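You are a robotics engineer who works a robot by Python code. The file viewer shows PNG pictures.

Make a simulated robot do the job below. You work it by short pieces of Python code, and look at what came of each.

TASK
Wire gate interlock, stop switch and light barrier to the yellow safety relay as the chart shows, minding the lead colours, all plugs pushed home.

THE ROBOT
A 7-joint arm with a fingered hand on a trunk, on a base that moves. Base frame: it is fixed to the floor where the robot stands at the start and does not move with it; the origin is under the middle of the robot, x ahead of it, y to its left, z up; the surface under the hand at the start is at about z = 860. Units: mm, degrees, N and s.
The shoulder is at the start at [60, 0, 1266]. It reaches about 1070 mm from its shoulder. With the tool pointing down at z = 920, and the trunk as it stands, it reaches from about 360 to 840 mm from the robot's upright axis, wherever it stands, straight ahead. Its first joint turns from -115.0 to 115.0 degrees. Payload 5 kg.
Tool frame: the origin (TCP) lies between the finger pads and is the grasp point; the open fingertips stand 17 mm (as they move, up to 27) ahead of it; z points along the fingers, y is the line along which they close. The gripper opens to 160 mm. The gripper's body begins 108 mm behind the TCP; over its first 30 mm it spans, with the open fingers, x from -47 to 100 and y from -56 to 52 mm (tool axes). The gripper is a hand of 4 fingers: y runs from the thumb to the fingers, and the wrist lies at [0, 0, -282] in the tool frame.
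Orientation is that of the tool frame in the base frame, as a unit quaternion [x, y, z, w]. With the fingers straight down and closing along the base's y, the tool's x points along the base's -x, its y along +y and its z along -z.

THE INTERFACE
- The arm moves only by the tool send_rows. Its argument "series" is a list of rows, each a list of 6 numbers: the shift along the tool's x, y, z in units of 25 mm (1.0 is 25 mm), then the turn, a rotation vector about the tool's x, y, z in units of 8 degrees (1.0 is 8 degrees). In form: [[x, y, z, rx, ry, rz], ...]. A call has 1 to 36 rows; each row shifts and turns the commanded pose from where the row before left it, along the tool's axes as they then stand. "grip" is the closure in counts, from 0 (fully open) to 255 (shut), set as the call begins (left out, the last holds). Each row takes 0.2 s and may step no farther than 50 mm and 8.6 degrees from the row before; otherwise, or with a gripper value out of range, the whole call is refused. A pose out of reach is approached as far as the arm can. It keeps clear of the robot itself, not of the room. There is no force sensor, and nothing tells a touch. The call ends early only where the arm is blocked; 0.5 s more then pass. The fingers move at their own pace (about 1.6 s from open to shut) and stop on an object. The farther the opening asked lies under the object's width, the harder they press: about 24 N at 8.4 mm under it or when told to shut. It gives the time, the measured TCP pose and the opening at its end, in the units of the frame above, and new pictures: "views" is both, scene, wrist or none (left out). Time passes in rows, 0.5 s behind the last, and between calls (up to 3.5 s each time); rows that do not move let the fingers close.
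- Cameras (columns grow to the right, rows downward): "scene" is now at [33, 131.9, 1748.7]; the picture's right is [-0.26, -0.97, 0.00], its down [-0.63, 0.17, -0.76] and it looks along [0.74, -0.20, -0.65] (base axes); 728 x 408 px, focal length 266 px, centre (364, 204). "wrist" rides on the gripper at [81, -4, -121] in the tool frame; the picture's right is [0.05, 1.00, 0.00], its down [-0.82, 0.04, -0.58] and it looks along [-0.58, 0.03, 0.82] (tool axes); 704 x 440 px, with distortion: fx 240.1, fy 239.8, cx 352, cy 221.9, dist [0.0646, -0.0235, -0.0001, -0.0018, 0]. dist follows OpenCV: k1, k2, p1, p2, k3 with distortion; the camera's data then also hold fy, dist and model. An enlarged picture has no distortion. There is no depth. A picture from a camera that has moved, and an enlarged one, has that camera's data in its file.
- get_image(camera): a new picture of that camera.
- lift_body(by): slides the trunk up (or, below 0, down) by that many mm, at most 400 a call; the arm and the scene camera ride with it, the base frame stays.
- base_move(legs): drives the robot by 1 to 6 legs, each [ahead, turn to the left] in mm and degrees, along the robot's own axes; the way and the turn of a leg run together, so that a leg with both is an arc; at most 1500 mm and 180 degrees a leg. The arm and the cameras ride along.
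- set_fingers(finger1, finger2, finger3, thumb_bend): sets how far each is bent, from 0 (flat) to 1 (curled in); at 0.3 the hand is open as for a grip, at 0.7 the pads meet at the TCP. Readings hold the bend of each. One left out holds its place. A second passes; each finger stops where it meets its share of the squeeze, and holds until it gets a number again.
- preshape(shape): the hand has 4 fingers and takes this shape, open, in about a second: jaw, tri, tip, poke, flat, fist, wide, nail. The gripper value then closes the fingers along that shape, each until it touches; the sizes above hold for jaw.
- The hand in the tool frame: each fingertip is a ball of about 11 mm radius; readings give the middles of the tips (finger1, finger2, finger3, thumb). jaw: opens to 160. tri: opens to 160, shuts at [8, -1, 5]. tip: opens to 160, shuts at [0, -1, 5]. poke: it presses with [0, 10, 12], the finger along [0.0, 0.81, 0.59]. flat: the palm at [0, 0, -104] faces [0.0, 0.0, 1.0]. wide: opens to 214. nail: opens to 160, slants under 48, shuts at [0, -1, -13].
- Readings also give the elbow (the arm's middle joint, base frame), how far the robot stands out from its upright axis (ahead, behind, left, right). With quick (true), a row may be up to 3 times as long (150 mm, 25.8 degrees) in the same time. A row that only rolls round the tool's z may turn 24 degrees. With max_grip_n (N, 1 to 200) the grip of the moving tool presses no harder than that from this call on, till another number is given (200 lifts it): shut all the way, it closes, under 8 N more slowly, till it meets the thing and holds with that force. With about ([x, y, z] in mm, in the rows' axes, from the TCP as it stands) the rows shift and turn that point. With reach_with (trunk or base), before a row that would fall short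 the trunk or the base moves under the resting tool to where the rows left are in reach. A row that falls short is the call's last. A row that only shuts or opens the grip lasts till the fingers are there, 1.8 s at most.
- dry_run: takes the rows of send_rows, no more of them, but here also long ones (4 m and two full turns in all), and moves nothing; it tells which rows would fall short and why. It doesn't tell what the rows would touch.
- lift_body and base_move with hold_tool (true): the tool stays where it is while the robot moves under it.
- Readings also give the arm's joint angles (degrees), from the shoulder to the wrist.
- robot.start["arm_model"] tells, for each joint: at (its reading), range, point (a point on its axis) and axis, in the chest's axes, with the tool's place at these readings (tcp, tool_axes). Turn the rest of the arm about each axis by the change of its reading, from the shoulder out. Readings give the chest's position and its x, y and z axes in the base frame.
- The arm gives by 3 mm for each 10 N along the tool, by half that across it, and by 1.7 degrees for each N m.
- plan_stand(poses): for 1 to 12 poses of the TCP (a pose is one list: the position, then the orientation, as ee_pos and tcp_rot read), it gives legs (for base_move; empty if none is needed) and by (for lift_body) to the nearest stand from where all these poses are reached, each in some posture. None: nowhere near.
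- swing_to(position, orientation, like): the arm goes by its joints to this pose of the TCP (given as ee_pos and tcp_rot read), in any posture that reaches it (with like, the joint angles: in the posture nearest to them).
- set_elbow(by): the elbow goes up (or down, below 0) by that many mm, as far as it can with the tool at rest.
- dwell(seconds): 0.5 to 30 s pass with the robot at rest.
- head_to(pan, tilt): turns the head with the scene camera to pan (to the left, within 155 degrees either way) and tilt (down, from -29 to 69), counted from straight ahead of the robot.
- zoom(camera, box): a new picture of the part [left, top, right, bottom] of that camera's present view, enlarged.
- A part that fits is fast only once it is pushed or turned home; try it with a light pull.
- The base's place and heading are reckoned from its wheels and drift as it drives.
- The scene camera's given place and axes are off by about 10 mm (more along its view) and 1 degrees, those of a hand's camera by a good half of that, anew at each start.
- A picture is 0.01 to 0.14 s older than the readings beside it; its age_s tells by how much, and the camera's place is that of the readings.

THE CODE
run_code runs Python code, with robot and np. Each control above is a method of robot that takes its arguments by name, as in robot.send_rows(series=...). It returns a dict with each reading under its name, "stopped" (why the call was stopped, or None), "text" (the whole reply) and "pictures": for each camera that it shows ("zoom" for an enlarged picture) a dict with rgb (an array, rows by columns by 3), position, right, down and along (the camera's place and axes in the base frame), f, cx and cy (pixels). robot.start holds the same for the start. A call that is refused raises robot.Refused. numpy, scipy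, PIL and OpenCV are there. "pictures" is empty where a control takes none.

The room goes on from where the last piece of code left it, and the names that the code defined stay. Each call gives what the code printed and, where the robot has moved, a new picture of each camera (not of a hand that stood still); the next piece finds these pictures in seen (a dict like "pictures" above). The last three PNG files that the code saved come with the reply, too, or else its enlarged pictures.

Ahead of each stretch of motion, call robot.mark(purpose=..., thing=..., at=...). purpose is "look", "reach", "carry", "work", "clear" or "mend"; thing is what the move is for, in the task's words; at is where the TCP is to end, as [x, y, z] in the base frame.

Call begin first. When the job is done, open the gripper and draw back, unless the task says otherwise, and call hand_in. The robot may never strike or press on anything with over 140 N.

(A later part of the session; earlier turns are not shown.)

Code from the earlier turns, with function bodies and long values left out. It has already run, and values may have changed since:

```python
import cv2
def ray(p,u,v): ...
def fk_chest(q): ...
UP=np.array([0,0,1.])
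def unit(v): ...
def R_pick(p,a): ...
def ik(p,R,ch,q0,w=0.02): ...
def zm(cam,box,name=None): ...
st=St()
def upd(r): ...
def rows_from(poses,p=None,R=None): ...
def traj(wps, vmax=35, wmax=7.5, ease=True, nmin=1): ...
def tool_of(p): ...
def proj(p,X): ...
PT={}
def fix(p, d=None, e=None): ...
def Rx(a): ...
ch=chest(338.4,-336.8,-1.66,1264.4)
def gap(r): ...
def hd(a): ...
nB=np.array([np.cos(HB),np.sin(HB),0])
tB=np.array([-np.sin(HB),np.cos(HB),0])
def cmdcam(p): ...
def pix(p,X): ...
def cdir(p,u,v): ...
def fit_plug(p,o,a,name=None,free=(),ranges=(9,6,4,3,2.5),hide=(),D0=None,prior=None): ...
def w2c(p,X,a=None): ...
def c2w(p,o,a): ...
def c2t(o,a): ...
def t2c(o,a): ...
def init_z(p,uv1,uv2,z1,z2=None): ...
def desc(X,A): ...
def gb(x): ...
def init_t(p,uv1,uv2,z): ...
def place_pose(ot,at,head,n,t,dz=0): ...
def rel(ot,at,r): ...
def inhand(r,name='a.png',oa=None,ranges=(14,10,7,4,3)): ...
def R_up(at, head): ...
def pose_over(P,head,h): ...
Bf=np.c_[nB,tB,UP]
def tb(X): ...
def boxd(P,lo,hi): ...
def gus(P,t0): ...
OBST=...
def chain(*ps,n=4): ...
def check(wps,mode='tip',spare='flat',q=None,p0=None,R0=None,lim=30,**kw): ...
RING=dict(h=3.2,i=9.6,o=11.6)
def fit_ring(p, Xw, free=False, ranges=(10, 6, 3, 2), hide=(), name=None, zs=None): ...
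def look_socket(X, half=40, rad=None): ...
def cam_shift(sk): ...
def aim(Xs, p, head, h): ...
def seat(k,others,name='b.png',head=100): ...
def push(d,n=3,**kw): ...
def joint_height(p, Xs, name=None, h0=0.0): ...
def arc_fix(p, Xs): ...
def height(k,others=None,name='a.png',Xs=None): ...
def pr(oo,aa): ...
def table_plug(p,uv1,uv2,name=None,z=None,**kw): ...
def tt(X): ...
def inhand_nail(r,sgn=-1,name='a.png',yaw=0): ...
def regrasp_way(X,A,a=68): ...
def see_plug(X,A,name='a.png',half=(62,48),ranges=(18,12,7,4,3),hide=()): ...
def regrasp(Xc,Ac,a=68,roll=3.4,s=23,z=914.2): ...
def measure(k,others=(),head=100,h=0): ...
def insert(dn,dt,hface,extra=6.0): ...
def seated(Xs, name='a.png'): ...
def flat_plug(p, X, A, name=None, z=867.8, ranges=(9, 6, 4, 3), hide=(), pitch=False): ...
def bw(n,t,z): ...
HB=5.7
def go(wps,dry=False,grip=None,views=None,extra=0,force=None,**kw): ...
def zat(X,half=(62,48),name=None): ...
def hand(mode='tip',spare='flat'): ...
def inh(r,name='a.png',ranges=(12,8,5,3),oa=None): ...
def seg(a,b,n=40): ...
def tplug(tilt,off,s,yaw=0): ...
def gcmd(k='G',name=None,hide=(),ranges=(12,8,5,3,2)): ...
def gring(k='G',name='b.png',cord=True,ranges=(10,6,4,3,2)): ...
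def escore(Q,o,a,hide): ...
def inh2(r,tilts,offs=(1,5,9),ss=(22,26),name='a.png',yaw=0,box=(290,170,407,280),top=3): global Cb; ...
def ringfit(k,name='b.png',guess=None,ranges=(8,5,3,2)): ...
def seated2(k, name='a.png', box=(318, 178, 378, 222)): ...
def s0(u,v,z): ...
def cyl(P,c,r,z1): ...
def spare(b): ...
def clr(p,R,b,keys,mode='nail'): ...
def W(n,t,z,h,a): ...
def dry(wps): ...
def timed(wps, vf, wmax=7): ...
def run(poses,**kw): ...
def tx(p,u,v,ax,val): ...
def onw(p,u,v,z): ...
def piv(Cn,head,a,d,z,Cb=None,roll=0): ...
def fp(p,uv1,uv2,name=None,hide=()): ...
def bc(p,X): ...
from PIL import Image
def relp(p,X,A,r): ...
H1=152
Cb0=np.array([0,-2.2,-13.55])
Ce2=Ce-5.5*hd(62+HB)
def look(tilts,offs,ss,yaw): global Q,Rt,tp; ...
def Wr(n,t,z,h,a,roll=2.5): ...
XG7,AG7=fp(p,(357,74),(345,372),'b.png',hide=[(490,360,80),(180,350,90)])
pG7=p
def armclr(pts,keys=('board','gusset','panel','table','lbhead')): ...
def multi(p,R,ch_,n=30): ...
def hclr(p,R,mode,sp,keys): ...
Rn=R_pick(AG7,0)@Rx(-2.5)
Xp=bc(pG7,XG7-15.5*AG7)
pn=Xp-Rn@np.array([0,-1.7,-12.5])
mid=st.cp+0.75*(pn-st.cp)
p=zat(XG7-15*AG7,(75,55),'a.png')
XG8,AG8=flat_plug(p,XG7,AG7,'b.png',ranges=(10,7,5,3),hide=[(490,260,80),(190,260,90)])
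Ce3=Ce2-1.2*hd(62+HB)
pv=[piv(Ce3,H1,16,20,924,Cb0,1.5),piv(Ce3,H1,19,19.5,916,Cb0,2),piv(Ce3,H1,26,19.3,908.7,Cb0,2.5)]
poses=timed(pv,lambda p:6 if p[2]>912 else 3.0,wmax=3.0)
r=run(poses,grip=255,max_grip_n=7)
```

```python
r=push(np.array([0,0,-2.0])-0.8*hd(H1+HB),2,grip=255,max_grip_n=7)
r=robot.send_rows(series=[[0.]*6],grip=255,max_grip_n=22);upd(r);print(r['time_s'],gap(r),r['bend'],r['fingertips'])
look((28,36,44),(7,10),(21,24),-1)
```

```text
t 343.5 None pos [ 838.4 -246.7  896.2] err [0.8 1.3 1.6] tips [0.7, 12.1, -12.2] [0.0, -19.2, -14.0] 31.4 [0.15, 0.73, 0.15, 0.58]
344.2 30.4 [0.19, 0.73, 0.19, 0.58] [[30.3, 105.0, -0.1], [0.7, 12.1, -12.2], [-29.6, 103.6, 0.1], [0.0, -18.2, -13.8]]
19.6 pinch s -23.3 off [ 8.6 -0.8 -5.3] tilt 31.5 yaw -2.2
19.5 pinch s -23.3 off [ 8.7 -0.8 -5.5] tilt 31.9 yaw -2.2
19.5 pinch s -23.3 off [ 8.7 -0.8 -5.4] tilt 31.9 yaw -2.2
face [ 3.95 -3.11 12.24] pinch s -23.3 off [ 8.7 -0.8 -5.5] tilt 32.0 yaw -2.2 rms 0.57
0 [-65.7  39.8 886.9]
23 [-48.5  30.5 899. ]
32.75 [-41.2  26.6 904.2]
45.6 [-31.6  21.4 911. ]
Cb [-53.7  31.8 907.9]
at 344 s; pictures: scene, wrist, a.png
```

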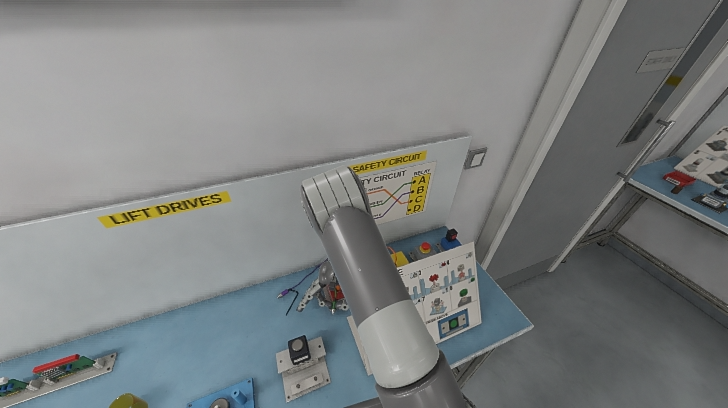

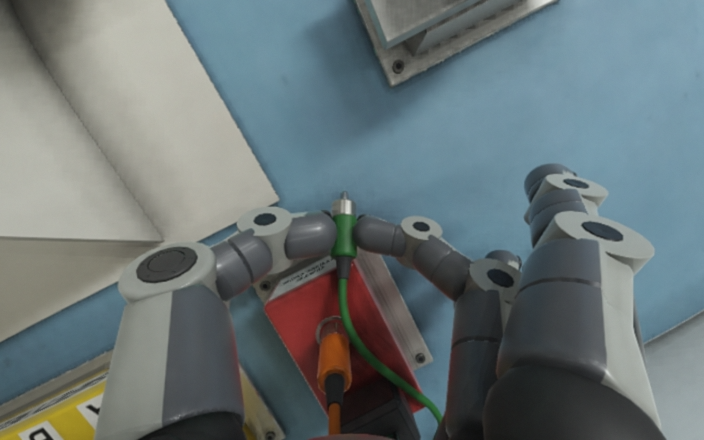

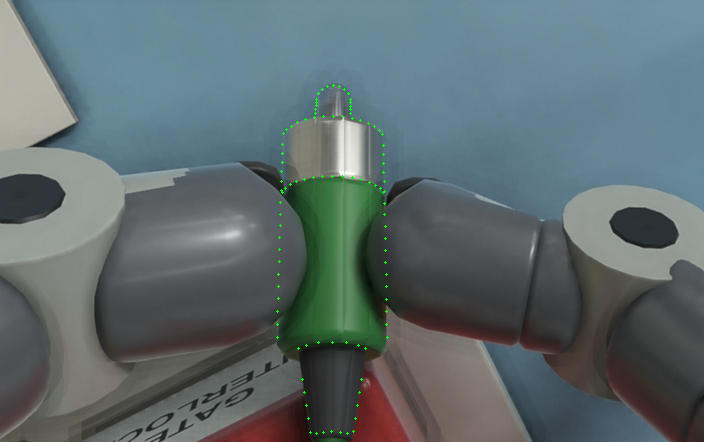

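```python
def fkw(q):
    t,Rt_,pts=fk_chest(q);c,Rc=ch;return c+Rc@t,Rc@Rt_,(Rc@pts.T).T+c
def desc2(p,R):
    x,z=R[:,0]@Bf,R[:,2]@Bf
    return gb(p).round(),'xhead',np.degrees(np.arctan2(x[1],x[0])).round()%360,'lean',np.degrees(np.arccos(-z[2])).round(),'wrist toward',np.degrees(np.arctan2(-z[1],-z[0])).round()%360
def allclr(p,R,pts,mode='held',sp='both',lim=30):
    H=hand(mode,sp);arm=np.array(chain(np.r_[pts[5],58],np.r_[pts[4],48],np.r_[pts[3],68],np.r_[pts[1],62],n=7))
    P=tb(np.vstack([p+H[:,:3]@R.T,arm[:,:3]]));rad=np.r_[H[:,3],arm[:,3]]
    return {k:round(float((f(P)-rad).min())) for k,f in OBST.items() if (f(P)-rad).min()<lim}
ot_,at_=tplug(38,10.3,24,-2.2);Rw=R_up(at_,210+HB);pS=PT['S']+[0,0,26]-Rw@ot_
Pa=Wr(10,35,1035,158,0,0);Pb=(pS+30*nB+20*tB+[0,0,100],Rw)
qa,e,_=ik(*Pa,ch,st.q);qb,e2,_=ik(*Pb,ch,[40,55,-6,88,-104,-55,-23]);qS,e3,_=ik(pS,Rw,ch,qb)
print(qa.round(),e,qb.round(),e2,qS.round(),e3)
for k in np.linspace(0,1,11):
    q=qa+(qb-qa)*k;p_,R_,pts=fkw(q);print(round(k,1),q.round(),*desc2(p_,R_),allclr(p_,R_,pts))
```

```text
[-32.  31. -24. 109.   5.  51. -91.] 0.00600684774204135 [  38.   44.   -6.   92. -108.  -65.  -10.] 0.0026359603773958213 [  42.   54.   -5.   91. -105.  -60.  -22.] 0.002466137842045845
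code226:5: RuntimeWarning: invalid value encountered in arccos
  return gb(p).round(),'xhead',np.degrees(np.arctan2(x[1],x[0])).round()%360,'lean',np.degrees(np.arccos(-z[2])).round(),'wrist toward',np.degrees(np.arctan2(-z[1],-z[0])).round()%360
0.0 [-32.  31. -24. 109.   5.  51. -91.] [  10.   35. 1035.] xhead 158.0 lean nan wrist toward 319.0 {}
0.1 [-25.  33. -23. 107.  -6.  39. -83.] [  62.  -62. 1037.] xhead 160.0 lean 13.0 wrist toward 130.0 {'panel': 17}
0.2 [-18.  34. -21. 105. -18.  28. -75.] [ 109. -146. 1050.] xhead 164.0 lean 24.0 wrist toward 135.0 {'panel': -25}
0.3 [-11.  35. -19. 104. -29.  16. -67.] [ 150. -215. 1068.] xhead 171.0 lean 34.0 wrist toward 140.0 {'panel': -58}
0.4 [ -4.  36. -17. 102. -40.   5. -59.] [ 182. -267. 1085.] xhead 179.0 lean 41.0 wrist toward 147.0 {'panel': -81}
0.5 [  3.  38. -15. 100. -51.  -7. -51.] [ 201. -304. 1097.] xhead 188.0 lean 46.0 wrist toward 155.0 {'panel': -90}
0.6 [ 10.  39. -13.  99. -63. -18. -42.] [ 205. -328. 1100.] xhead 196.0 lean 49.0 wrist toward 165.0 {'panel': -81}
0.7 [ 17.  40. -12.  97. -74. -30. -34.] [ 190. -343. 1095.] xhead 203.0 lean 49.0 wrist toward 175.0 {'panel': -53}
0.8 [ 24.  41. -10.  95. -85. -42. -26.] [ 156. -353. 1081.] xhead 207.0 lean 46.0 wrist toward 186.0 {'panel': -11}
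0.9 [ 31.  42.  -8.  94. -97. -53. -18.] [ 101. -360. 1062.] xhead 209.0 lean 43.0 wrist toward 199.0 {}
1.0 [  38.   44.   -6.   92. -108.  -65.  -10.] [  27. -368. 1043.] xhead 210.0 lean 38.0 wrist toward 215.0 {}
at 344 s; pictures: none, as the robot has not moved
```

```python
c=st.cp.copy()
wps=[(c+[0,0,14]+4*hd(H1+HB),st.cR),Wr(-42,42,975,153,15,0),Wr(5,30,1035,158,-8,0),Wr(48,-50,1050,165,-33,0),Wr(58,-160,1052,176,-48,0),Wr(48,-290,1045,198,-45,0),(pS+14*nB+6*tB+[0,0,62],Rw),(pS+[0,0,12],Rw)]
poses=traj(wps,vmax=32,wmax=6.5);print(len(poses))
q=st.q.copy()
for i,(p_,R_) in enumerate(poses):
    q,e,pts=ik(p_,R_,ch,q,w=0.05)
    if i%2==0 or i==len(poses)-1: print(i,q.round(),round(e,1),gb(p_).round(),allclr(p_,R_,pts))
print(robot.dry_run(series=rows_from(poses)[:36])['text'])
```

```text
25
0 [ -17.   51.  -15.  101.   12.   66. -105.] 0.0 [-61.  38. 910.] {'table': 24, 'gate': 18}
2 [-25.  40. -20. 107.  10.  61. -98.] 0.0 [-44.  42. 970.] {}
4 [-31.  33. -24. 112.   8.  51. -92.] 0.0 [ -21.   38. 1011.] {}
6 [-38.  28. -28. 116.   7.  37. -85.] 0.0 [   5.   30. 1035.] {}
8 [-38.  25. -29. 123.   9.  20. -83.] 0.0 [2.900e+01 1.000e+00 1.045e+03] {}
10 [-29.  23. -23. 129.  11.  -2. -82.] 0.0 [  47.  -47. 1050.] {'board': 20}
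12 [ -5.  23.  -8. 133.  -6. -20. -73.] 0.0 [  57. -105. 1052.] {'board': 29}
14 [ 12.  26.  -4. 133. -25. -35. -64.] 0.0 [  57. -169. 1052.] {}
16 [ 24.  30.  -4. 124. -61. -38. -45.] 0.0 [  53. -232. 1050.] {}
18 [ 29.  36.  -8. 112. -82. -50. -29.] 0.0 [  48. -292. 1045.] {'gusset': 27}
20 [ 33.  43. -12.  99. -95. -62. -19.] 0.0 [  27. -356. 1027.] {'board': 23}
22 [ 35.  50. -14.  91. -99. -67. -18.] 0.0 [   6. -386.  992.] {'board': 7, 'gusset': 24}
24 [ 36.  53. -13.  91. -98. -66. -22.] 0.0 [  -3. -388.  955.] {'board': -1, 'gusset': 8, 'estop': 24}
every row is in reach
fingertips at the last pose, as now bent (base frame): [[853.0, -596.0, 940.0], [922.0, -660.0, 964.0], [892.0, -569.0, 977.0], [940.0, -685.0, 964.0]]
at 344 s; pictures: scene, wrist
```

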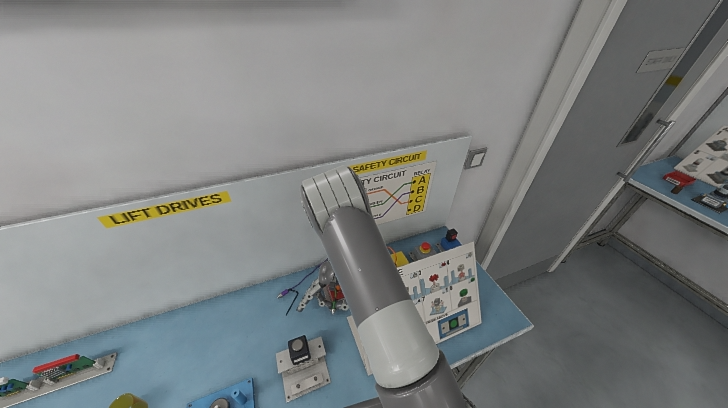

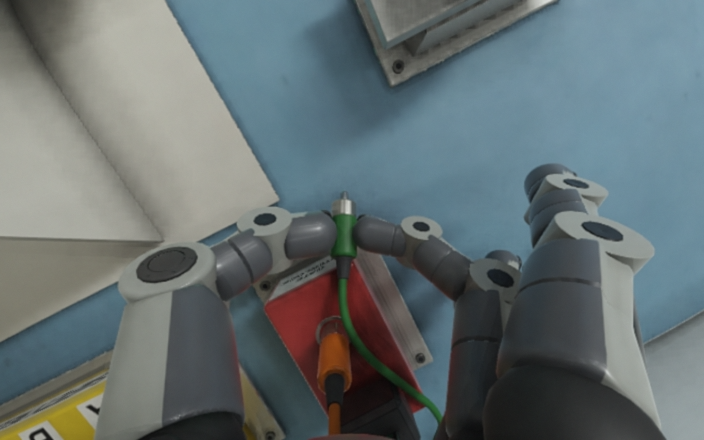

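```python
def hc2(p,R,b,keys,mode='held'):
    H=np.vstack([hand(mode,'flat')[:18],spare(b),hand(mode,'flat')[-24:]]);P=tb(p+H[:,:3]@R.T);o={}
    for k in keys:
        d=OBST[k](P)-H[:,3];o[k]=(round(float(d.min())),H[d.argmin(),:3].round().astype(int).tolist())
    return o
print(hand('held','flat')[:20].round())
for tl_ in (36,42):
  for h in (212,216,220):
    ot_,at_=tplug(tl_,10.3,24,-2.2);Rw=R_up(at_,h+HB)
    for z in (0,14,26,60): print(tl_,h,z,hc2(PT['S']+[0,0,z]-Rw@ot_,Rw,0.19,('board','gusset','estop')))
```

```text
[[   0.  -17. -135.   40.]
 [   0.   12. -135.   40.]
 [ -22.   25. -128.   28.]
 [  22.   25. -128.   28.]
 [   0.    0. -160.   40.]
 [   0.    0. -182.   41.]
 [   0.    0. -203.   41.]
 [   0.    0. -225.   42.]
 [  85.   -4. -122.   22.]
 [  40.   -4. -135.    9.]
 [  53.   -4. -132.    9.]
 [  67.   -4. -128.    9.]
 [  80.   -4. -125.    9.]
 [ -30.   45. -105.   14.]
 [ -30.   58.  -92.   14.]
 [ -30.   71.  -79.   14.]
 [ -30.   84.  -66.   14.]
 [ -30.   84.  -66.   14.]
 [ -30.   92.  -56.   13.]
 [ -30.  101.  -45.   13.]]
36 212 0 {'board': (8, [0, 0, -225]), 'gusset': (1, [30, 91, -51]), 'estop': (12, [0, -36, -17])}
36 212 14 {'board': (5, [0, 0, -225]), 'gusset': (4, [30, 91, -51]), 'estop': (12, [0, -36, -17])}
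36 212 26 {'board': (4, [0, 0, -225]), 'gusset': (6, [30, 91, -51]), 'estop': (16, [0, -36, -17])}
36 212 60 {'board': (5, [0, 0, -182]), 'gusset': (13, [30, 91, -51]), 'estop': (41, [0, -36, -17])}
36 216 0 {'board': (17, [0, 0, -225]), 'gusset': (-3, [30, 96, -45]), 'estop': (9, [0, -36, -17])}
36 216 14 {'board': (14, [0, 0, -225]), 'gusset': (0, [30, 96, -45]), 'estop': (10, [0, -36, -17])}
36 216 26 {'board': (13, [0, 0, -225]), 'gusset': (2, [30, 96, -45]), 'estop': (14, [0, -36, -17])}
36 216 60 {'board': (13, [0, 0, -182]), 'gusset': (9, [30, 96, -45]), 'estop': (40, [0, -36, -17])}
36 220 0 {'board': (26, [0, 0, -225]), 'gusset': (-7, [30, 100, -39]), 'estop': (7, [0, -36, -17])}
36 220 14 {'board': (23, [0, 0, -225]), 'gusset': (-4, [30, 100, -39]), 'estop': (7, [0, -36, -17])}
36 220 26 {'board': (22, [0, 0, -203]), 'gusset': (-2, [30, 100, -39]), 'estop': (12, [0, -36, -17])}
36 220 60 {'board': (20, [0, 0, -182]), 'gusset': (5, [30, 105, -32]), 'estop': (39, [0, -36, -17])}
42 212 0 {'board': (15, [0, 0, -225]), 'gusset': (-2, [30, 91, -51]), 'estop': (12, [0, -36, -17])}
42 212 14 {'board': (13, [0, 0, -225]), 'gusset': (1, [30, 91, -51]), 'estop': (12, [0, -36, -17])}
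42 212 26 {'board': (10, [0, 0, -203]), 'gusset': (4, [30, 91, -51]), 'estop': (16, [0, -36, -17])}
42 212 60 {'board': (4, [0, 0, -182]), 'gusset': (11, [30, 91, -51]), 'estop': (41, [0, -36, -17])}
42 216 0 {'board': (25, [0, 0, -225]), 'gusset': (-5, [30, 96, -45]), 'estop': (10, [0, -36, -17])}
42 216 14 {'board': (22, [0, 0, -203]), 'gusset': (-2, [30, 96, -45]), 'estop': (10, [0, -36, -17])}
42 216 26 {'board': (19, [0, 0, -203]), 'gusset': (1, [30, 96, -45]), 'estop': (14, [0, -36, -17])}
42 216 60 {'board': (13, [0, 0, -182]), 'gusset': (8, [30, 96, -45]), 'estop': (40, [0, -36, -17])}
42 220 0 {'board': (34, [0, 0, -225]), 'gusset': (-8, [30, 100, -39]), 'estop': (7, [0, -36, -17])}
42 220 14 {'board': (31, [0, 0, -203]), 'gusset': (-5, [30, 100, -39]), 'estop': (7, [0, -36, -17])}
42 220 26 {'board': (28, [0, 0, -203]), 'gusset': (-3, [30, 100, -39]), 'estop': (12, [0, -36, -17])}
42 220 60 {'board': (21, [0, 0, -182]), 'gusset': (4, [30, 105, -32]), 'estop': (39, [0, -36, -17])}
at 344 s; pictures: none, as the robot has not moved
```

```python
for tl_ in (34,38,44):
  for h in (213,217,221):
    ot_,at_=tplug(tl_,10.3,24,-2.2);Rw=R_up(at_,h+HB)
    print(tl_,h,[{k:v[0] for k,v in hc2(PT['S']+[0,0,z]-Rw@ot_,Rw,0.65,('board','gusset','estop')).items()} for z in (0,14,26,60)])
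S=robot.get_image(camera='scene')['pictures']['scene'];u,v=proj(S,bw(-130,-425,1125))[0];p=zm('scene',[u-90,v-60,u+30,v+60])
im=p['rgb'].copy()
for X in (bw(-130,-425,1125),bw(-130,0,1125),bw(-279,-425,864),PT['S'],PT['L'],bw(49,-390,940)):
    a,b=proj(p,X)[0];cv2.circle(im,(int(a),int(b)),3,(255,0,255),-1)
Image.fromarray(im).save('a.png')
```

```text
34 213 [{'board': 9, 'gusset': 6, 'estop': 11}, {'board': 5, 'gusset': 9, 'estop': 11}, {'board': 6, 'gusset': 11, 'estop': 15}, {'board': 9, 'gusset': 18, 'estop': 41}]
34 217 [{'board': 17, 'gusset': 3, 'estop': 9}, {'board': 14, 'gusset': 6, 'estop': 9}, {'board': 14, 'gusset': 8, 'estop': 13}, {'board': 16, 'gusset': 15, 'estop': 39}]
34 221 [{'board': 26, 'gusset': -1, 'estop': 6}, {'board': 23, 'gusset': 2, 'estop': 7}, {'board': 22, 'gusset': 4, 'estop': 11}, {'board': 23, 'gusset': 11, 'estop': 39}]
38 213 [{'board': 12, 'gusset': 5, 'estop': 11}, {'board': 10, 'gusset': 8, 'estop': 11}, {'board': 8, 'gusset': 10, 'estop': 15}, {'board': 6, 'gusset': 17, 'estop': 40}]
38 217 [{'board': 22, 'gusset': 2, 'estop': 9}, {'board': 19, 'gusset': 5, 'estop': 9}, {'board': 17, 'gusset': 7, 'estop': 13}, {'board': 14, 'gusset': 14, 'estop': 39}]
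38 221 [{'board': 31, 'gusset': -1, 'estop': 7}, {'board': 28, 'gusset': 2, 'estop': 7}, {'board': 25, 'gusset': 4, 'estop': 11}, {'board': 22, 'gusset': 11, 'estop': 38}]
44 213 [{'board': 20, 'gusset': 4, 'estop': 11}, {'board': 17, 'gusset': 6, 'estop': 11}, {'board': 14, 'gusset': 9, 'estop': 15}, {'board': 8, 'gusset': 16, 'estop': 40}]
44 217 [{'board': 30, 'gusset': 1, 'estop': 9}, {'board': 27, 'gusset': 4, 'estop': 9}, {'board': 24, 'gusset': 7, 'estop': 13}, {'board': 16, 'gusset': 14, 'estop': 39}]
44 221 [{'board': 40, 'gusset': -1, 'estop': 7}, {'board': 36, 'gusset': 1, 'estop': 7}, {'board': 33, 'gusset': 4, 'estop': 11}, {'board': 25, 'gusset': 11, 'estop': 38}]
at 344 s; pictures: a.png
```

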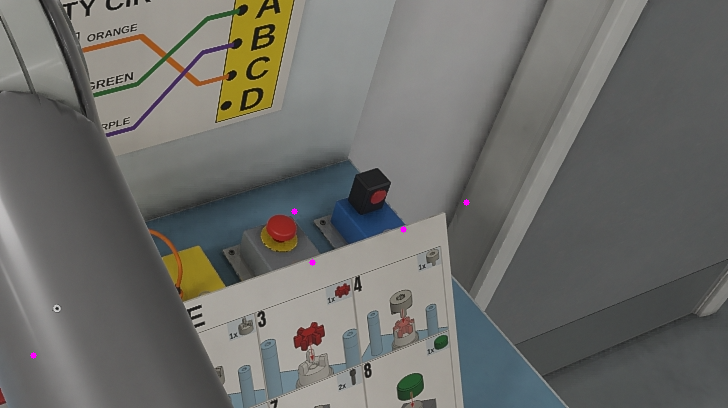

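```python
ot_,at_=tplug(39,10.3,24,-2.2);Rw=R_up(at_,217+HB);pS=PT['S']+[0,0,26]-Rw@ot_
c=st.cp.copy()
wps=[(c+[0,0,14]+4*hd(H1+HB),st.cR),Wr(-42,42,975,153,15,0),Wr(5,30,1035,158,-8,0),Wr(50,-50,1052,165,-33,0),Wr(60,-160,1054,176,-47,0)]
robot.mark(purpose='carry',thing='green lead plug',at=[float(x) for x in pS])
r=go(wps,vmax=30,wmax=6.5)
inh2(r,(30,38,46),offs=(8,11),ss=(22,26),yaw=-2)
```

```text
t 348.1 pos [ 977.2 -434.4 1053.3] err [ 2.9 -2.5 -0.7] rot err [ 0.37 -0.02  0.33] q [ 13.8  25.6   0.  132.5 -21.5 -31.1 -67.1] 
 bend [0.26, 0.73, 0.27, 0.58] tips [[30.1, 94.4, 5.4], [-0.2, 12.8, -10.9], [-30.6, 94.7, 4.1], [0.0, -18.2, -13.8]] gap 31.1 elbow [592.9, -395.0, 1594.2]
28.9 pinch s -21.2 off [ 7.5 -0.6 -6.5] tilt 41.1 yaw -2.7
28.9 pinch s -21.3 off [ 7.5 -0.7 -6.6] tilt 41.1 yaw -2.7
27.6 pinch s -21.5 off [ 8.  -0.7 -7.1] tilt 41.2 yaw -2.7
face [ 6.32 -3.06 10.29] pinch s -21.3 off [ 7.6 -0.7 -6.6] tilt 41.1 yaw -2.7 rms 0.62
at 348 s; pictures: scene, wrist, a.png
```

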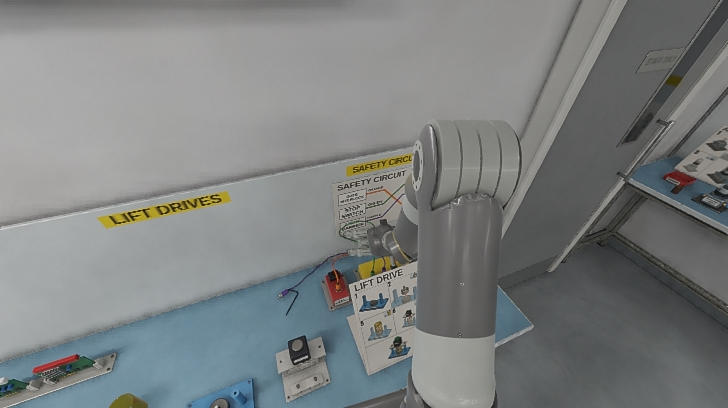

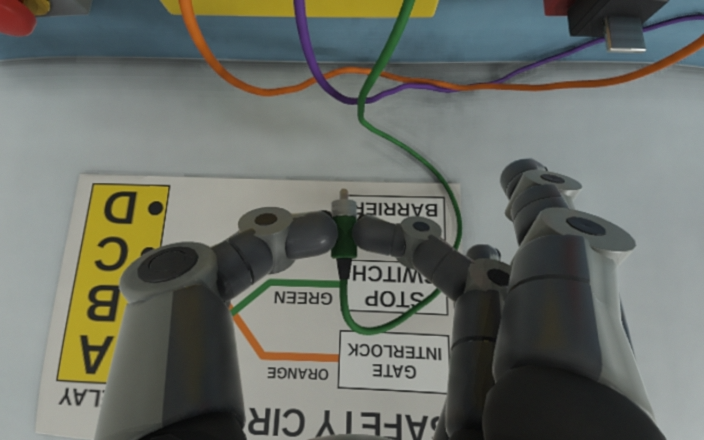

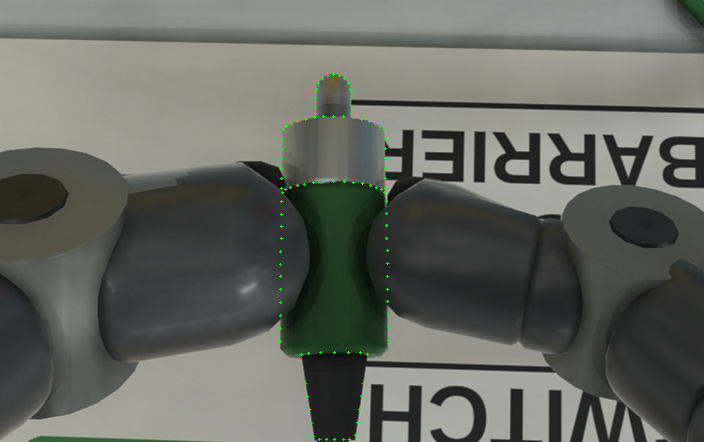

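```python
pS,Rw=pose_over(PT['S'],217+HB,34)
wps=[Wr(52,-290,1047,200,-45,0),(pS+16*nB+4*tB+[0,0,54],Rw),(pS+3*nB+[0,0,14],Rw),(pS,Rw)]
q=check(wps,'held','bent',vmax=25,wmax=6)
r=go(wps,vmax=28,wmax=6)
inh2(r,(38,44),offs=(10,),ss=(21,),yaw=-2.5,top=2)
S=robot.get_image(camera='scene')['pictures']['scene'];u,v=proj(S,bw(-130,-425,1125))[0];p=zm('scene',[u-70,v-45,u+50,v+35],'c.png')
```

```text
14 rows; ik err 0.0 q end [  42.   57.   -7.   84. -104.  -71.  -21.] min|q6| 31.0 {'board': (21, 11, [0.0, 0.0, -182.0]), 'gusset': (15, 13, [30.0, 83.0, -32.0]), 'estop': (16, 13, [0.0, -36.0, -17.0])}
t 351.2 pos [ 936.3 -667.8  946.9] err [ 1.8 -1.1 -2.2] rot err [ 0.32 -0.07 -0.02] q [  45.7   57.2   -1.8   84.  -108.6  -68.7  -20.1] 
 bend [0.26, 0.73, 0.27, 0.58] tips [[30.1, 94.4, 5.4], [-0.2, 12.8, -10.9], [-30.6, 94.7, 4.1], [-0.2, -17.6, -13.7]] gap 30.5 elbow [631.4, -590.7, 1440.7]
28.0 pinch s -20.5 off [ 7.4 -0.  -7.3] tilt 44.7 yaw -2.1
28.0 pinch s -20.4 off [ 7.3 -0.  -7.2] tilt 44.7 yaw -2.1
face [ 6.83 -3.11  9.51] pinch s -20.5 off [ 7.4 -0.  -7.3] tilt 44.7 yaw -2.1 rms 0.55
at 351 s; pictures: scene, wrist, a.png, c.png
```

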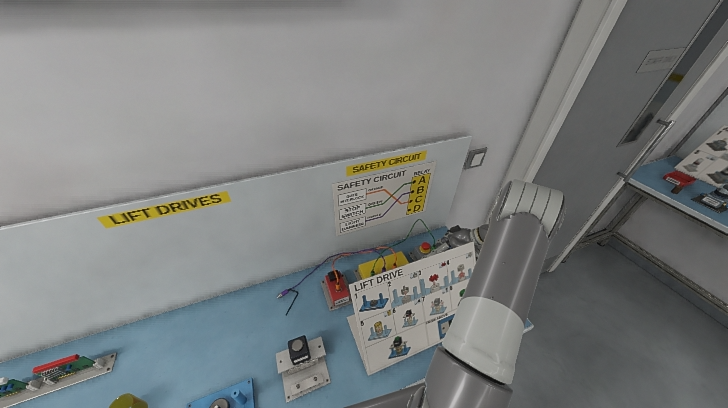

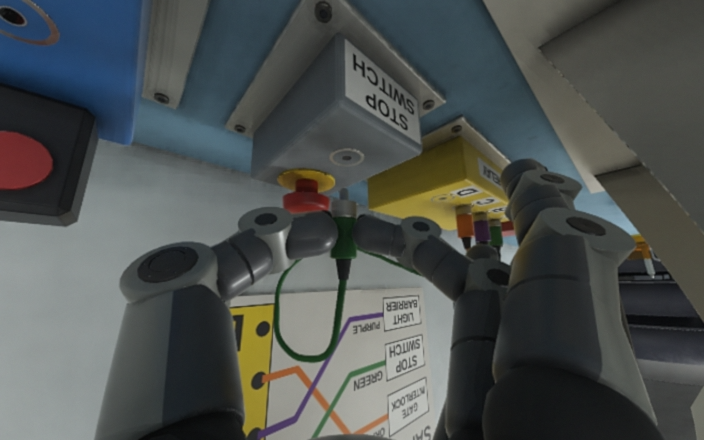

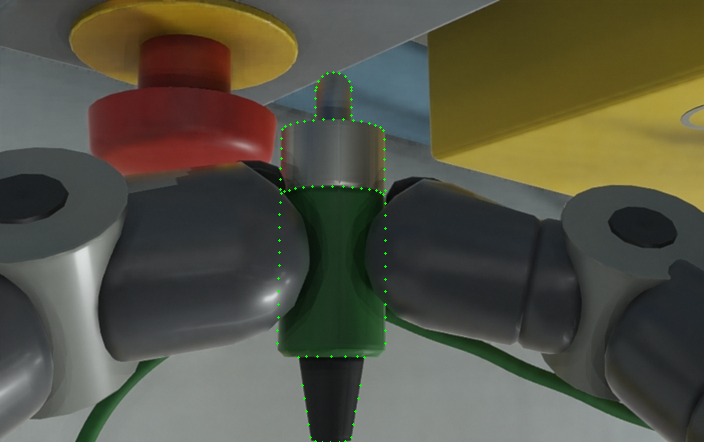

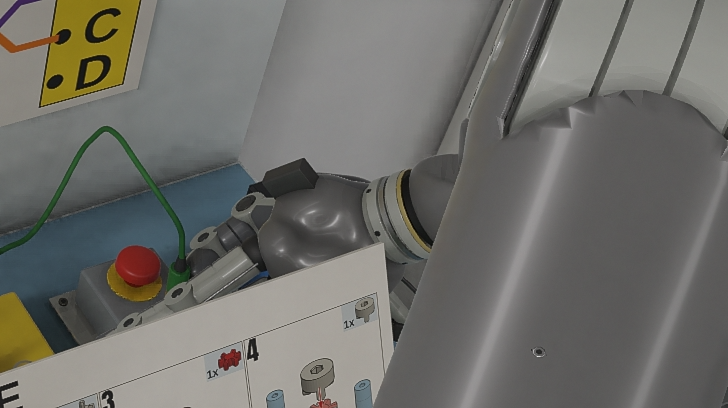

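```python
st.dsh=np.zeros(3)
Xs,p=ringfit('S')
pn,Rn=aim(Xs,p,213+HB,13.0)
print(gb(pn),gb(st.cp));print(hc2(pn,Rn,1.0,('board','gusset','estop','relay')),hc2(pn-[0,0,16],Rn,1.0,('board','gusset','estop','relay')))
print(RING)
```

```text
by ring [-0.88  1.67  0.83]
pin-socket (n,t,z) [ 0.04 -2.61 24.21] lean (n,t) deg [-3.2 -1.7]
[  -3.9 -387.4  931. ] [  -2.9 -389.7  949.1]
{'board': (16, [0, 0, -203]), 'gusset': (10, [30, 79, -42]), 'estop': (12, [0, -36, -17]), 'relay': (37, [-30, 94, 5])} {'board': (20, [0, 0, -225]), 'gusset': (7, [30, 79, -42]), 'estop': (12, [0, -36, -17]), 'relay': (21, [-30, 94, 5])}
{'h': 3.25, 'i': 9.13, 'o': 11.15}
at 351 s; pictures: b.png
```

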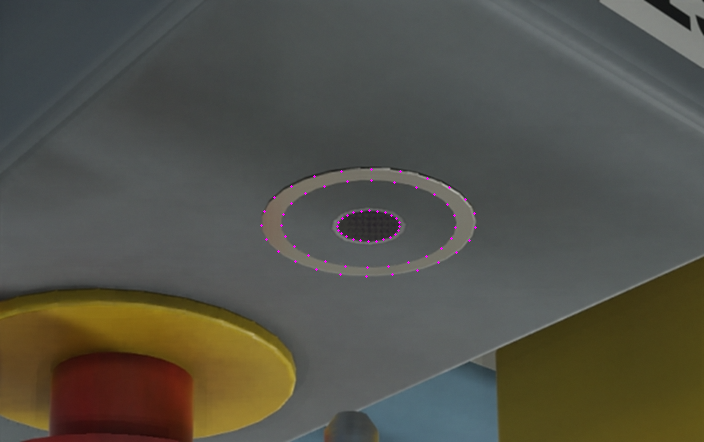

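```python
st.dsh=Xs-PT['S']
r=go([(pn,Rn)],vmax=7,wmax=3)
inh2(r,(45,),offs=(10,),ss=(20.5,),yaw=-2,top=1)
Xs,p=ringfit('S')
pn,Rn=aim(Xs,p,213+HB,13.0)
```

```text
t 352.7 pos [ 935.  -663.8  928.9] err [ 1.7  0.7 -2.1] rot err [0.29 0.25 0.29] q [ 4.810e+01  5.840e+01  1.000e-01  8.720e+01 -1.039e+02 -6.490e+01
 -2.590e+01] 
 bend [0.26, 0.73, 0.27, 0.58] tips [[30.1, 94.4, 5.4], [-0.2, 12.8, -10.9], [-30.6, 94.7, 4.1], [-0.2, -17.6, -13.7]] gap 30.5 elbow [628.1, -608.0, 1430.8]
29.0 pinch s -20.5 off [ 7.4 -0.  -7.3] tilt 44.7 yaw -2.1
face [ 6.75 -3.15  9.63] pinch s -20.5 off [ 7.5 -0.  -7.4] tilt 44.7 yaw -2.1 rms 0.53
by ring [ 13.82  15.59 -10.21]
pin-socket (n,t,z) [-14.91 -11.44  18.39] lean (n,t) deg [-0.3  0. ]
at 353 s; pictures: scene, wrist, a.png, b.png
```

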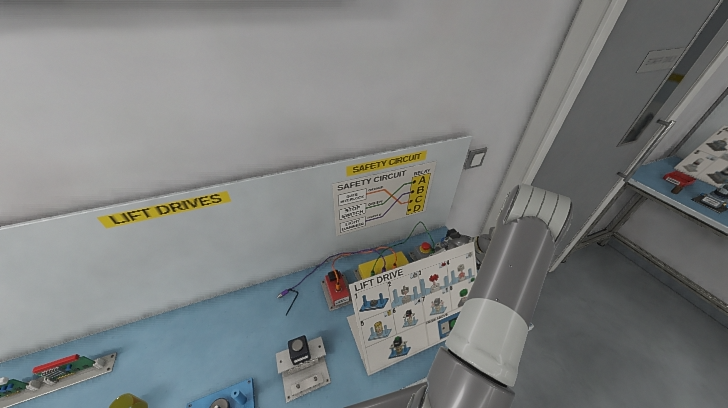

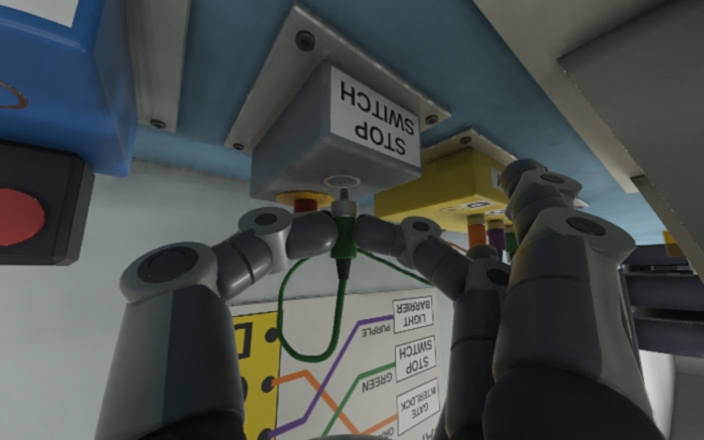

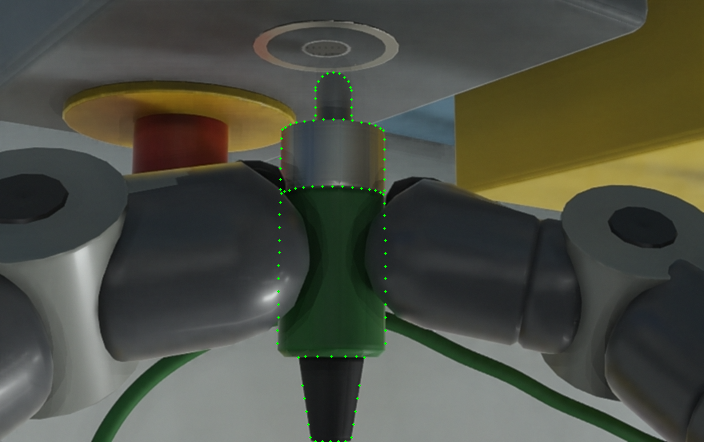

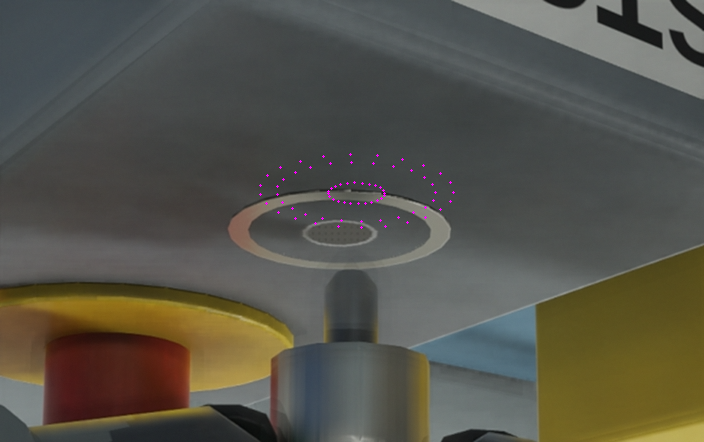

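```python
def ringseed(p,u,v,wpx):
    q=fix(p);o_,d_=ray(q,u,v);d_=unit(d_);return o_+d_*(22.3*p['f']/wpx)/(d_@q['along'])
g=ringseed(p,340,231,221);print((g-PT['S']).round(1))
Xs,p=ringfit('S',guess=g,ranges=(6,4,3,2))
pn,Rn=aim(Xs,p,213+HB,13.0)
tp,Rt=tool_of(p);pin=tp+Rt@(st.ot+6.8*st.at);d=pin-Xs;hh=hd(213+HB);print('along',round(d@hh,2),'lateral',round(d@np.cross(UP,hh),2),'z',d[2].round(2))
```

```text
[0.4 1.6 1.5]
by ring [0.11 1.24 1.81]
pin-socket (n,t,z) [0.16 1.47 6.37] lean (n,t) deg [-0.3  0. ]
along -0.94 lateral -1.15 z 6.37
at 353 s; pictures: b.png
```

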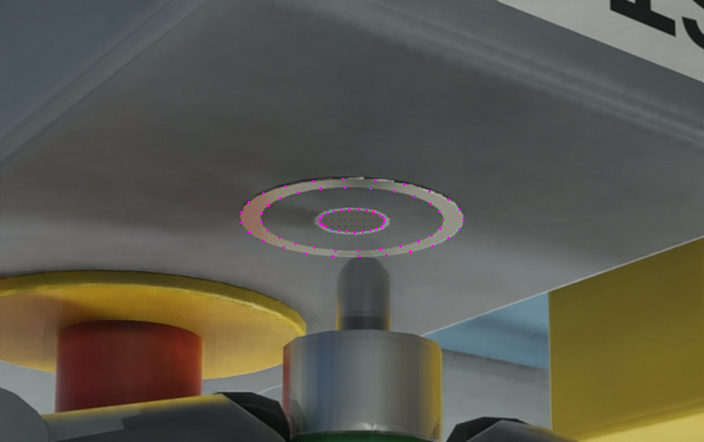

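```python
robot.mark(purpose='work',thing='green lead plug into the stop switch',at=[float(x) for x in st.cp-[0,0,17]])
c=st.cp+0.04*nB-1.35*tB
poses=[(c-[0,0,z],st.cR) for z in (0.8,2.2,4.5,7,9,11)]
r=run(poses,grip=255,max_grip_n=200);print(r['fingertips'])
inh2(r,(45,),offs=(10,),ss=(20.5,),yaw=-2,top=1)
p=zm('wrist',[312,172,376,216],'b.png')
```

```text
6 rows t 354.1 pos [ 934.7 -666.2  921.2] err [ 1.3 -0.3  1.2] q [ 4.820e+01  5.960e+01  1.000e-01  8.640e+01 -1.037e+02 -6.480e+01
 -2.640e+01] gap 30.5
[[30.1, 94.4, 5.4], [0.1, 12.9, -12.0], [-30.6, 94.7, 4.1], [-0.2, -17.6, -13.7]]
26.4 pinch s -20.7 off [ 7.8  0.3 -7.6] tilt 44.4 yaw -0.7
face [ 6.7  -2.86  9.5 ] pinch s -20.7 off [ 7.7  0.3 -7.6] tilt 44.5 yaw -0.7 rms 0.43
at 354 s; pictures: scene, wrist, a.png, b.png
```

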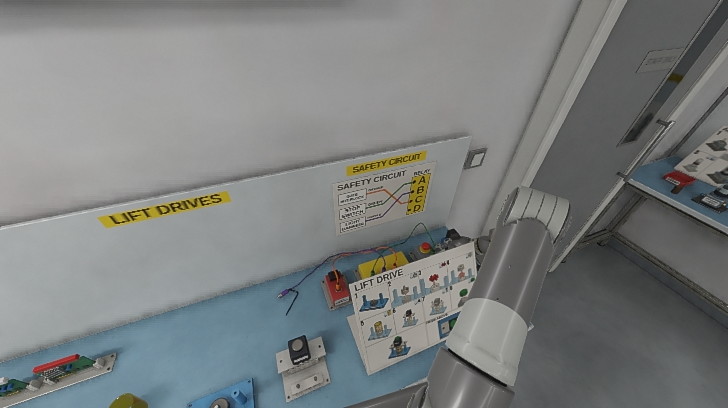

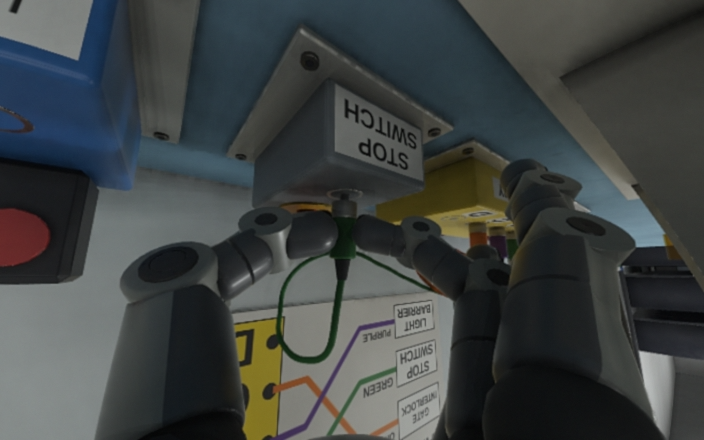

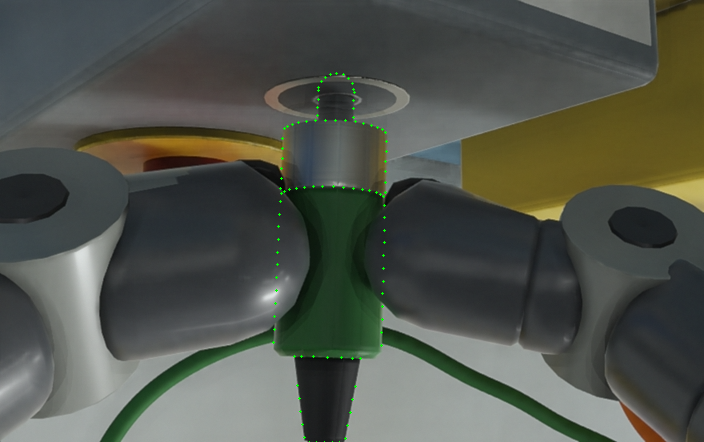

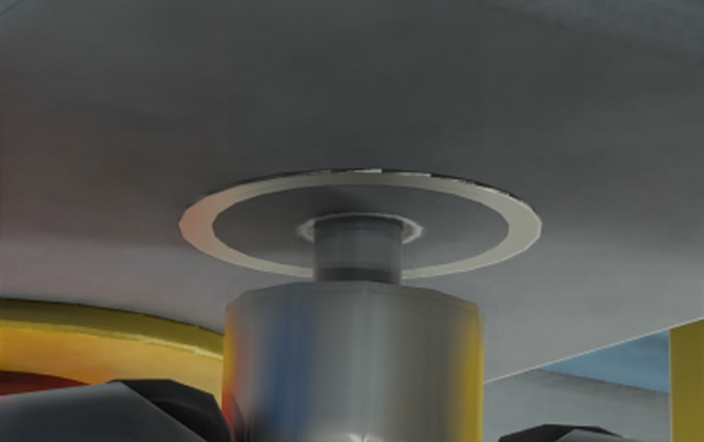

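```python
r=push([0,0,-8.0],4,grip=255,max_grip_n=200)
inh2(r,(45,),offs=(10,),ss=(18,20.5),yaw=-1,top=2)
p=zm('wrist',[312,176,376,220],'b.png')
```

```text
t 355.1 None pos [ 935.9 -666.3  915.4] err [ 2.5 -0.4  3.4] tips [0.1, 12.9, -12.0] [-0.2, -17.6, -13.7] 30.5 [0.26, 0.73, 0.27, 0.58]
21.4 pinch s -17.3 off [ 7.9  0.5 -7.9] tilt 45.1 yaw 1.3
13.9 pinch s -18.1 off [ 3.3  0.7 -3.4] tilt 45.5 yaw 0.7
face [ 4.28 -2.49  7.27] pinch s -17.3 off [ 7.9  0.5 -8. ] tilt 45.2 yaw 1.2 rms 0.49
at 355 s; pictures: scene, wrist, a.png, b.png
```

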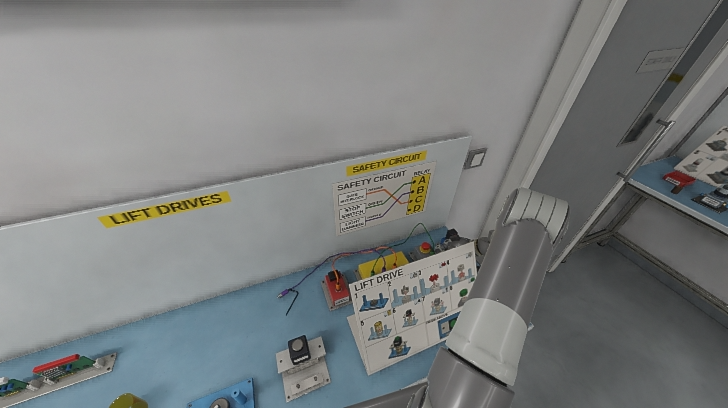

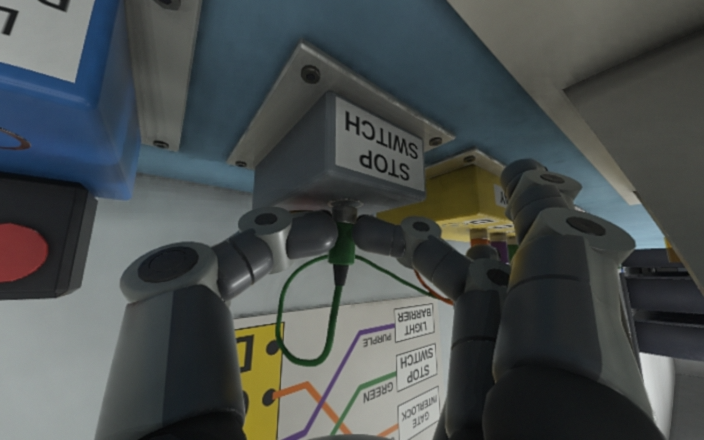

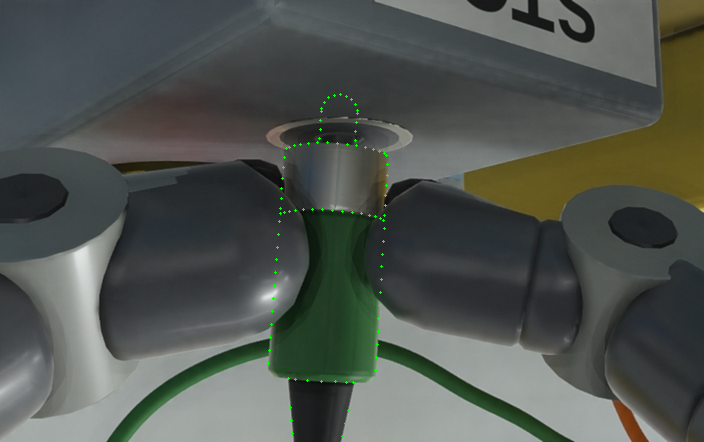

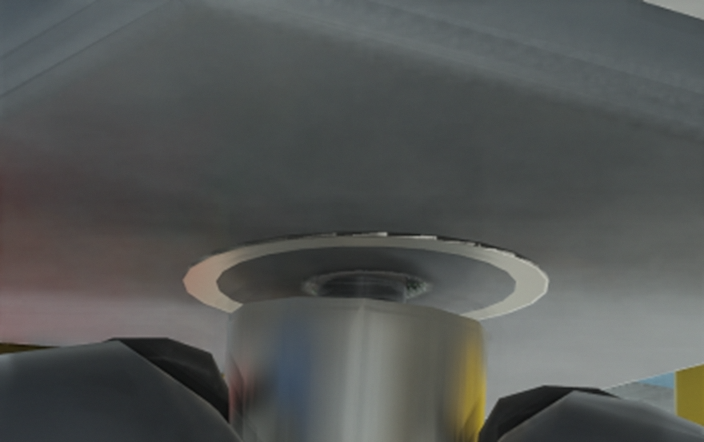

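```python
tp,Rt=tool_of(st.Q);ax=Rt@st.at;print('lean n,t',np.degrees((ax@Bf)[:2]).round(1))
d=20*ax;d[2]=0;print((d@Bf).round(2))
r=push(d+[0,0,-2.0],3,grip=255,max_grip_n=200)
inh2(r,(45,),offs=(10.5,),ss=(15,17),yaw=-1,top=2)
p=zm('wrist',[312,180,376,224],'b.png')
```

```text
lean n,t [-2.3  2.4]
[-0.79  0.85  0.  ]
t 355.9 None pos [ 935.3 -666.5  914.1] err [ 2.7 -1.4  4.1] tips [0.1, 12.9, -12.0] [-0.2, -17.6, -13.7] 30.5 [0.26, 0.73, 0.27, 0.59]
20.5 pinch s -17.4 off [ 7.9  0.6 -7.8] tilt 44.5 yaw 1.2
20.3 pinch s -16.7 off [ 3.5  0.7 -4.9] tilt 54.7 yaw 0.5
face [ 4.28 -2.54  7.29] pinch s -17.3 off [ 7.9  0.5 -7.9] tilt 44.8 yaw 1.2 rms 0.51
at 356 s; pictures: scene, wrist, a.png, b.png
```

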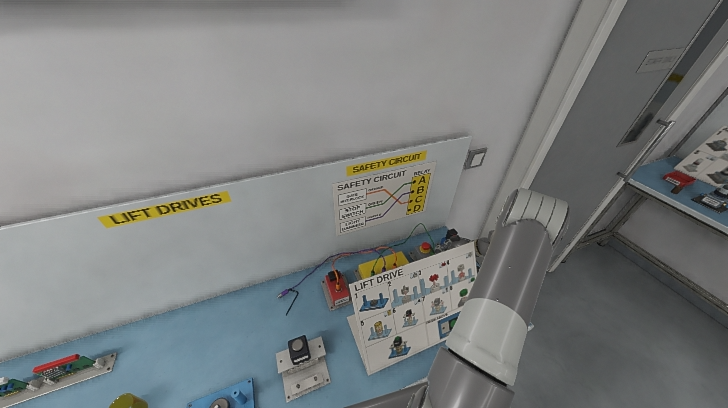

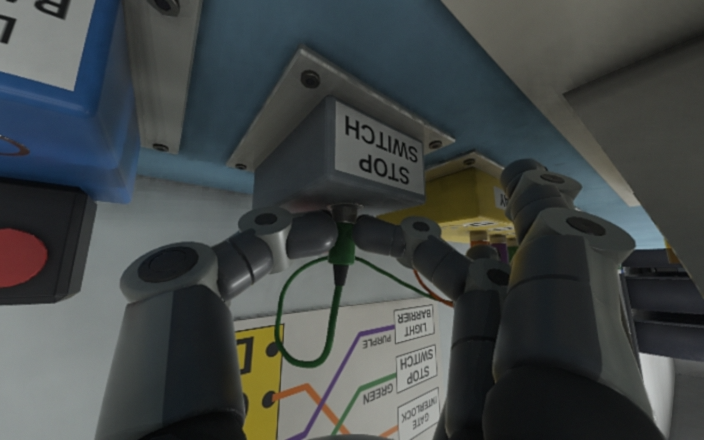

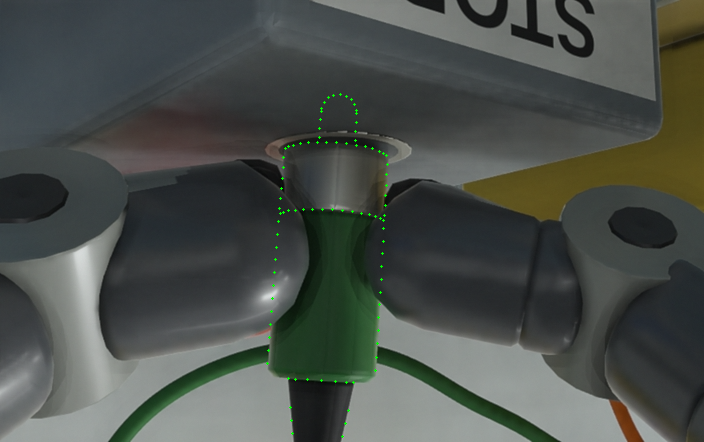

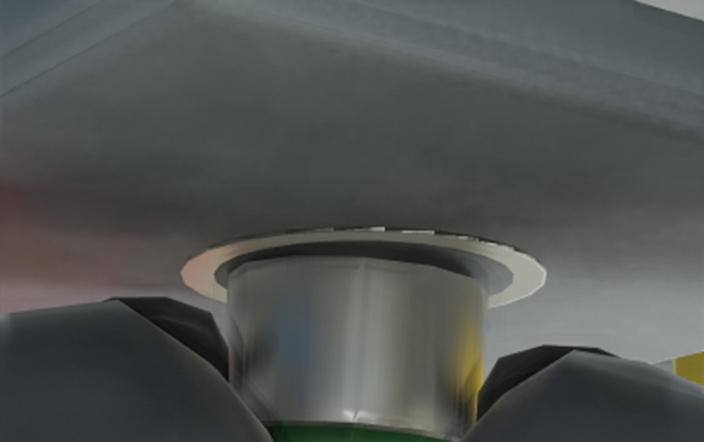

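```python
seated2('S',name='c.png',box=(315,180,375,224))
r=push(0.6*d+[0,0,-2.2],3,grip=255,max_grip_n=200)
inh2(r,(45,),offs=(10.5,),ss=(15.5,17),yaw=0,top=2)
seated2('S',name='c.png',box=(315,182,375,226))
p=zm('wrist',[312,180,376,224],'b.png')
```

```text
shift [-2.  -1.2  0. ] edge [(-0.35, 84), (0.8, 51)] joint [(0.4, 76), (1.3, 74)]
t 356.7 None pos [ 935.1 -666.4  913.8] err [ 3.1 -1.7  6. ] tips [0.1, 12.9, -12.0] [-0.2, -17.6, -13.7] 30.5 [0.26, 0.73, 0.27, 0.58]
18.1 pinch s -17.0 off [ 6.6  0.5 -7.2] tilt 47.2 yaw 0.5
18.1 pinch s -17.0 off [ 6.7  0.5 -7.2] tilt 47.1 yaw 0.5
face [ 5.76 -2.6   5.89] pinch s -17.0 off [ 6.7  0.4 -7.2] tilt 47.2 yaw 0.6 rms 0.47
shift [0.5 1.  0. ] edge [(-0.3, 100), (0.55, 60)] joint [(0.2, 93), (2.25, 96)]
at 357 s; pictures: scene, wrist, a.png, c.png, b.png
```

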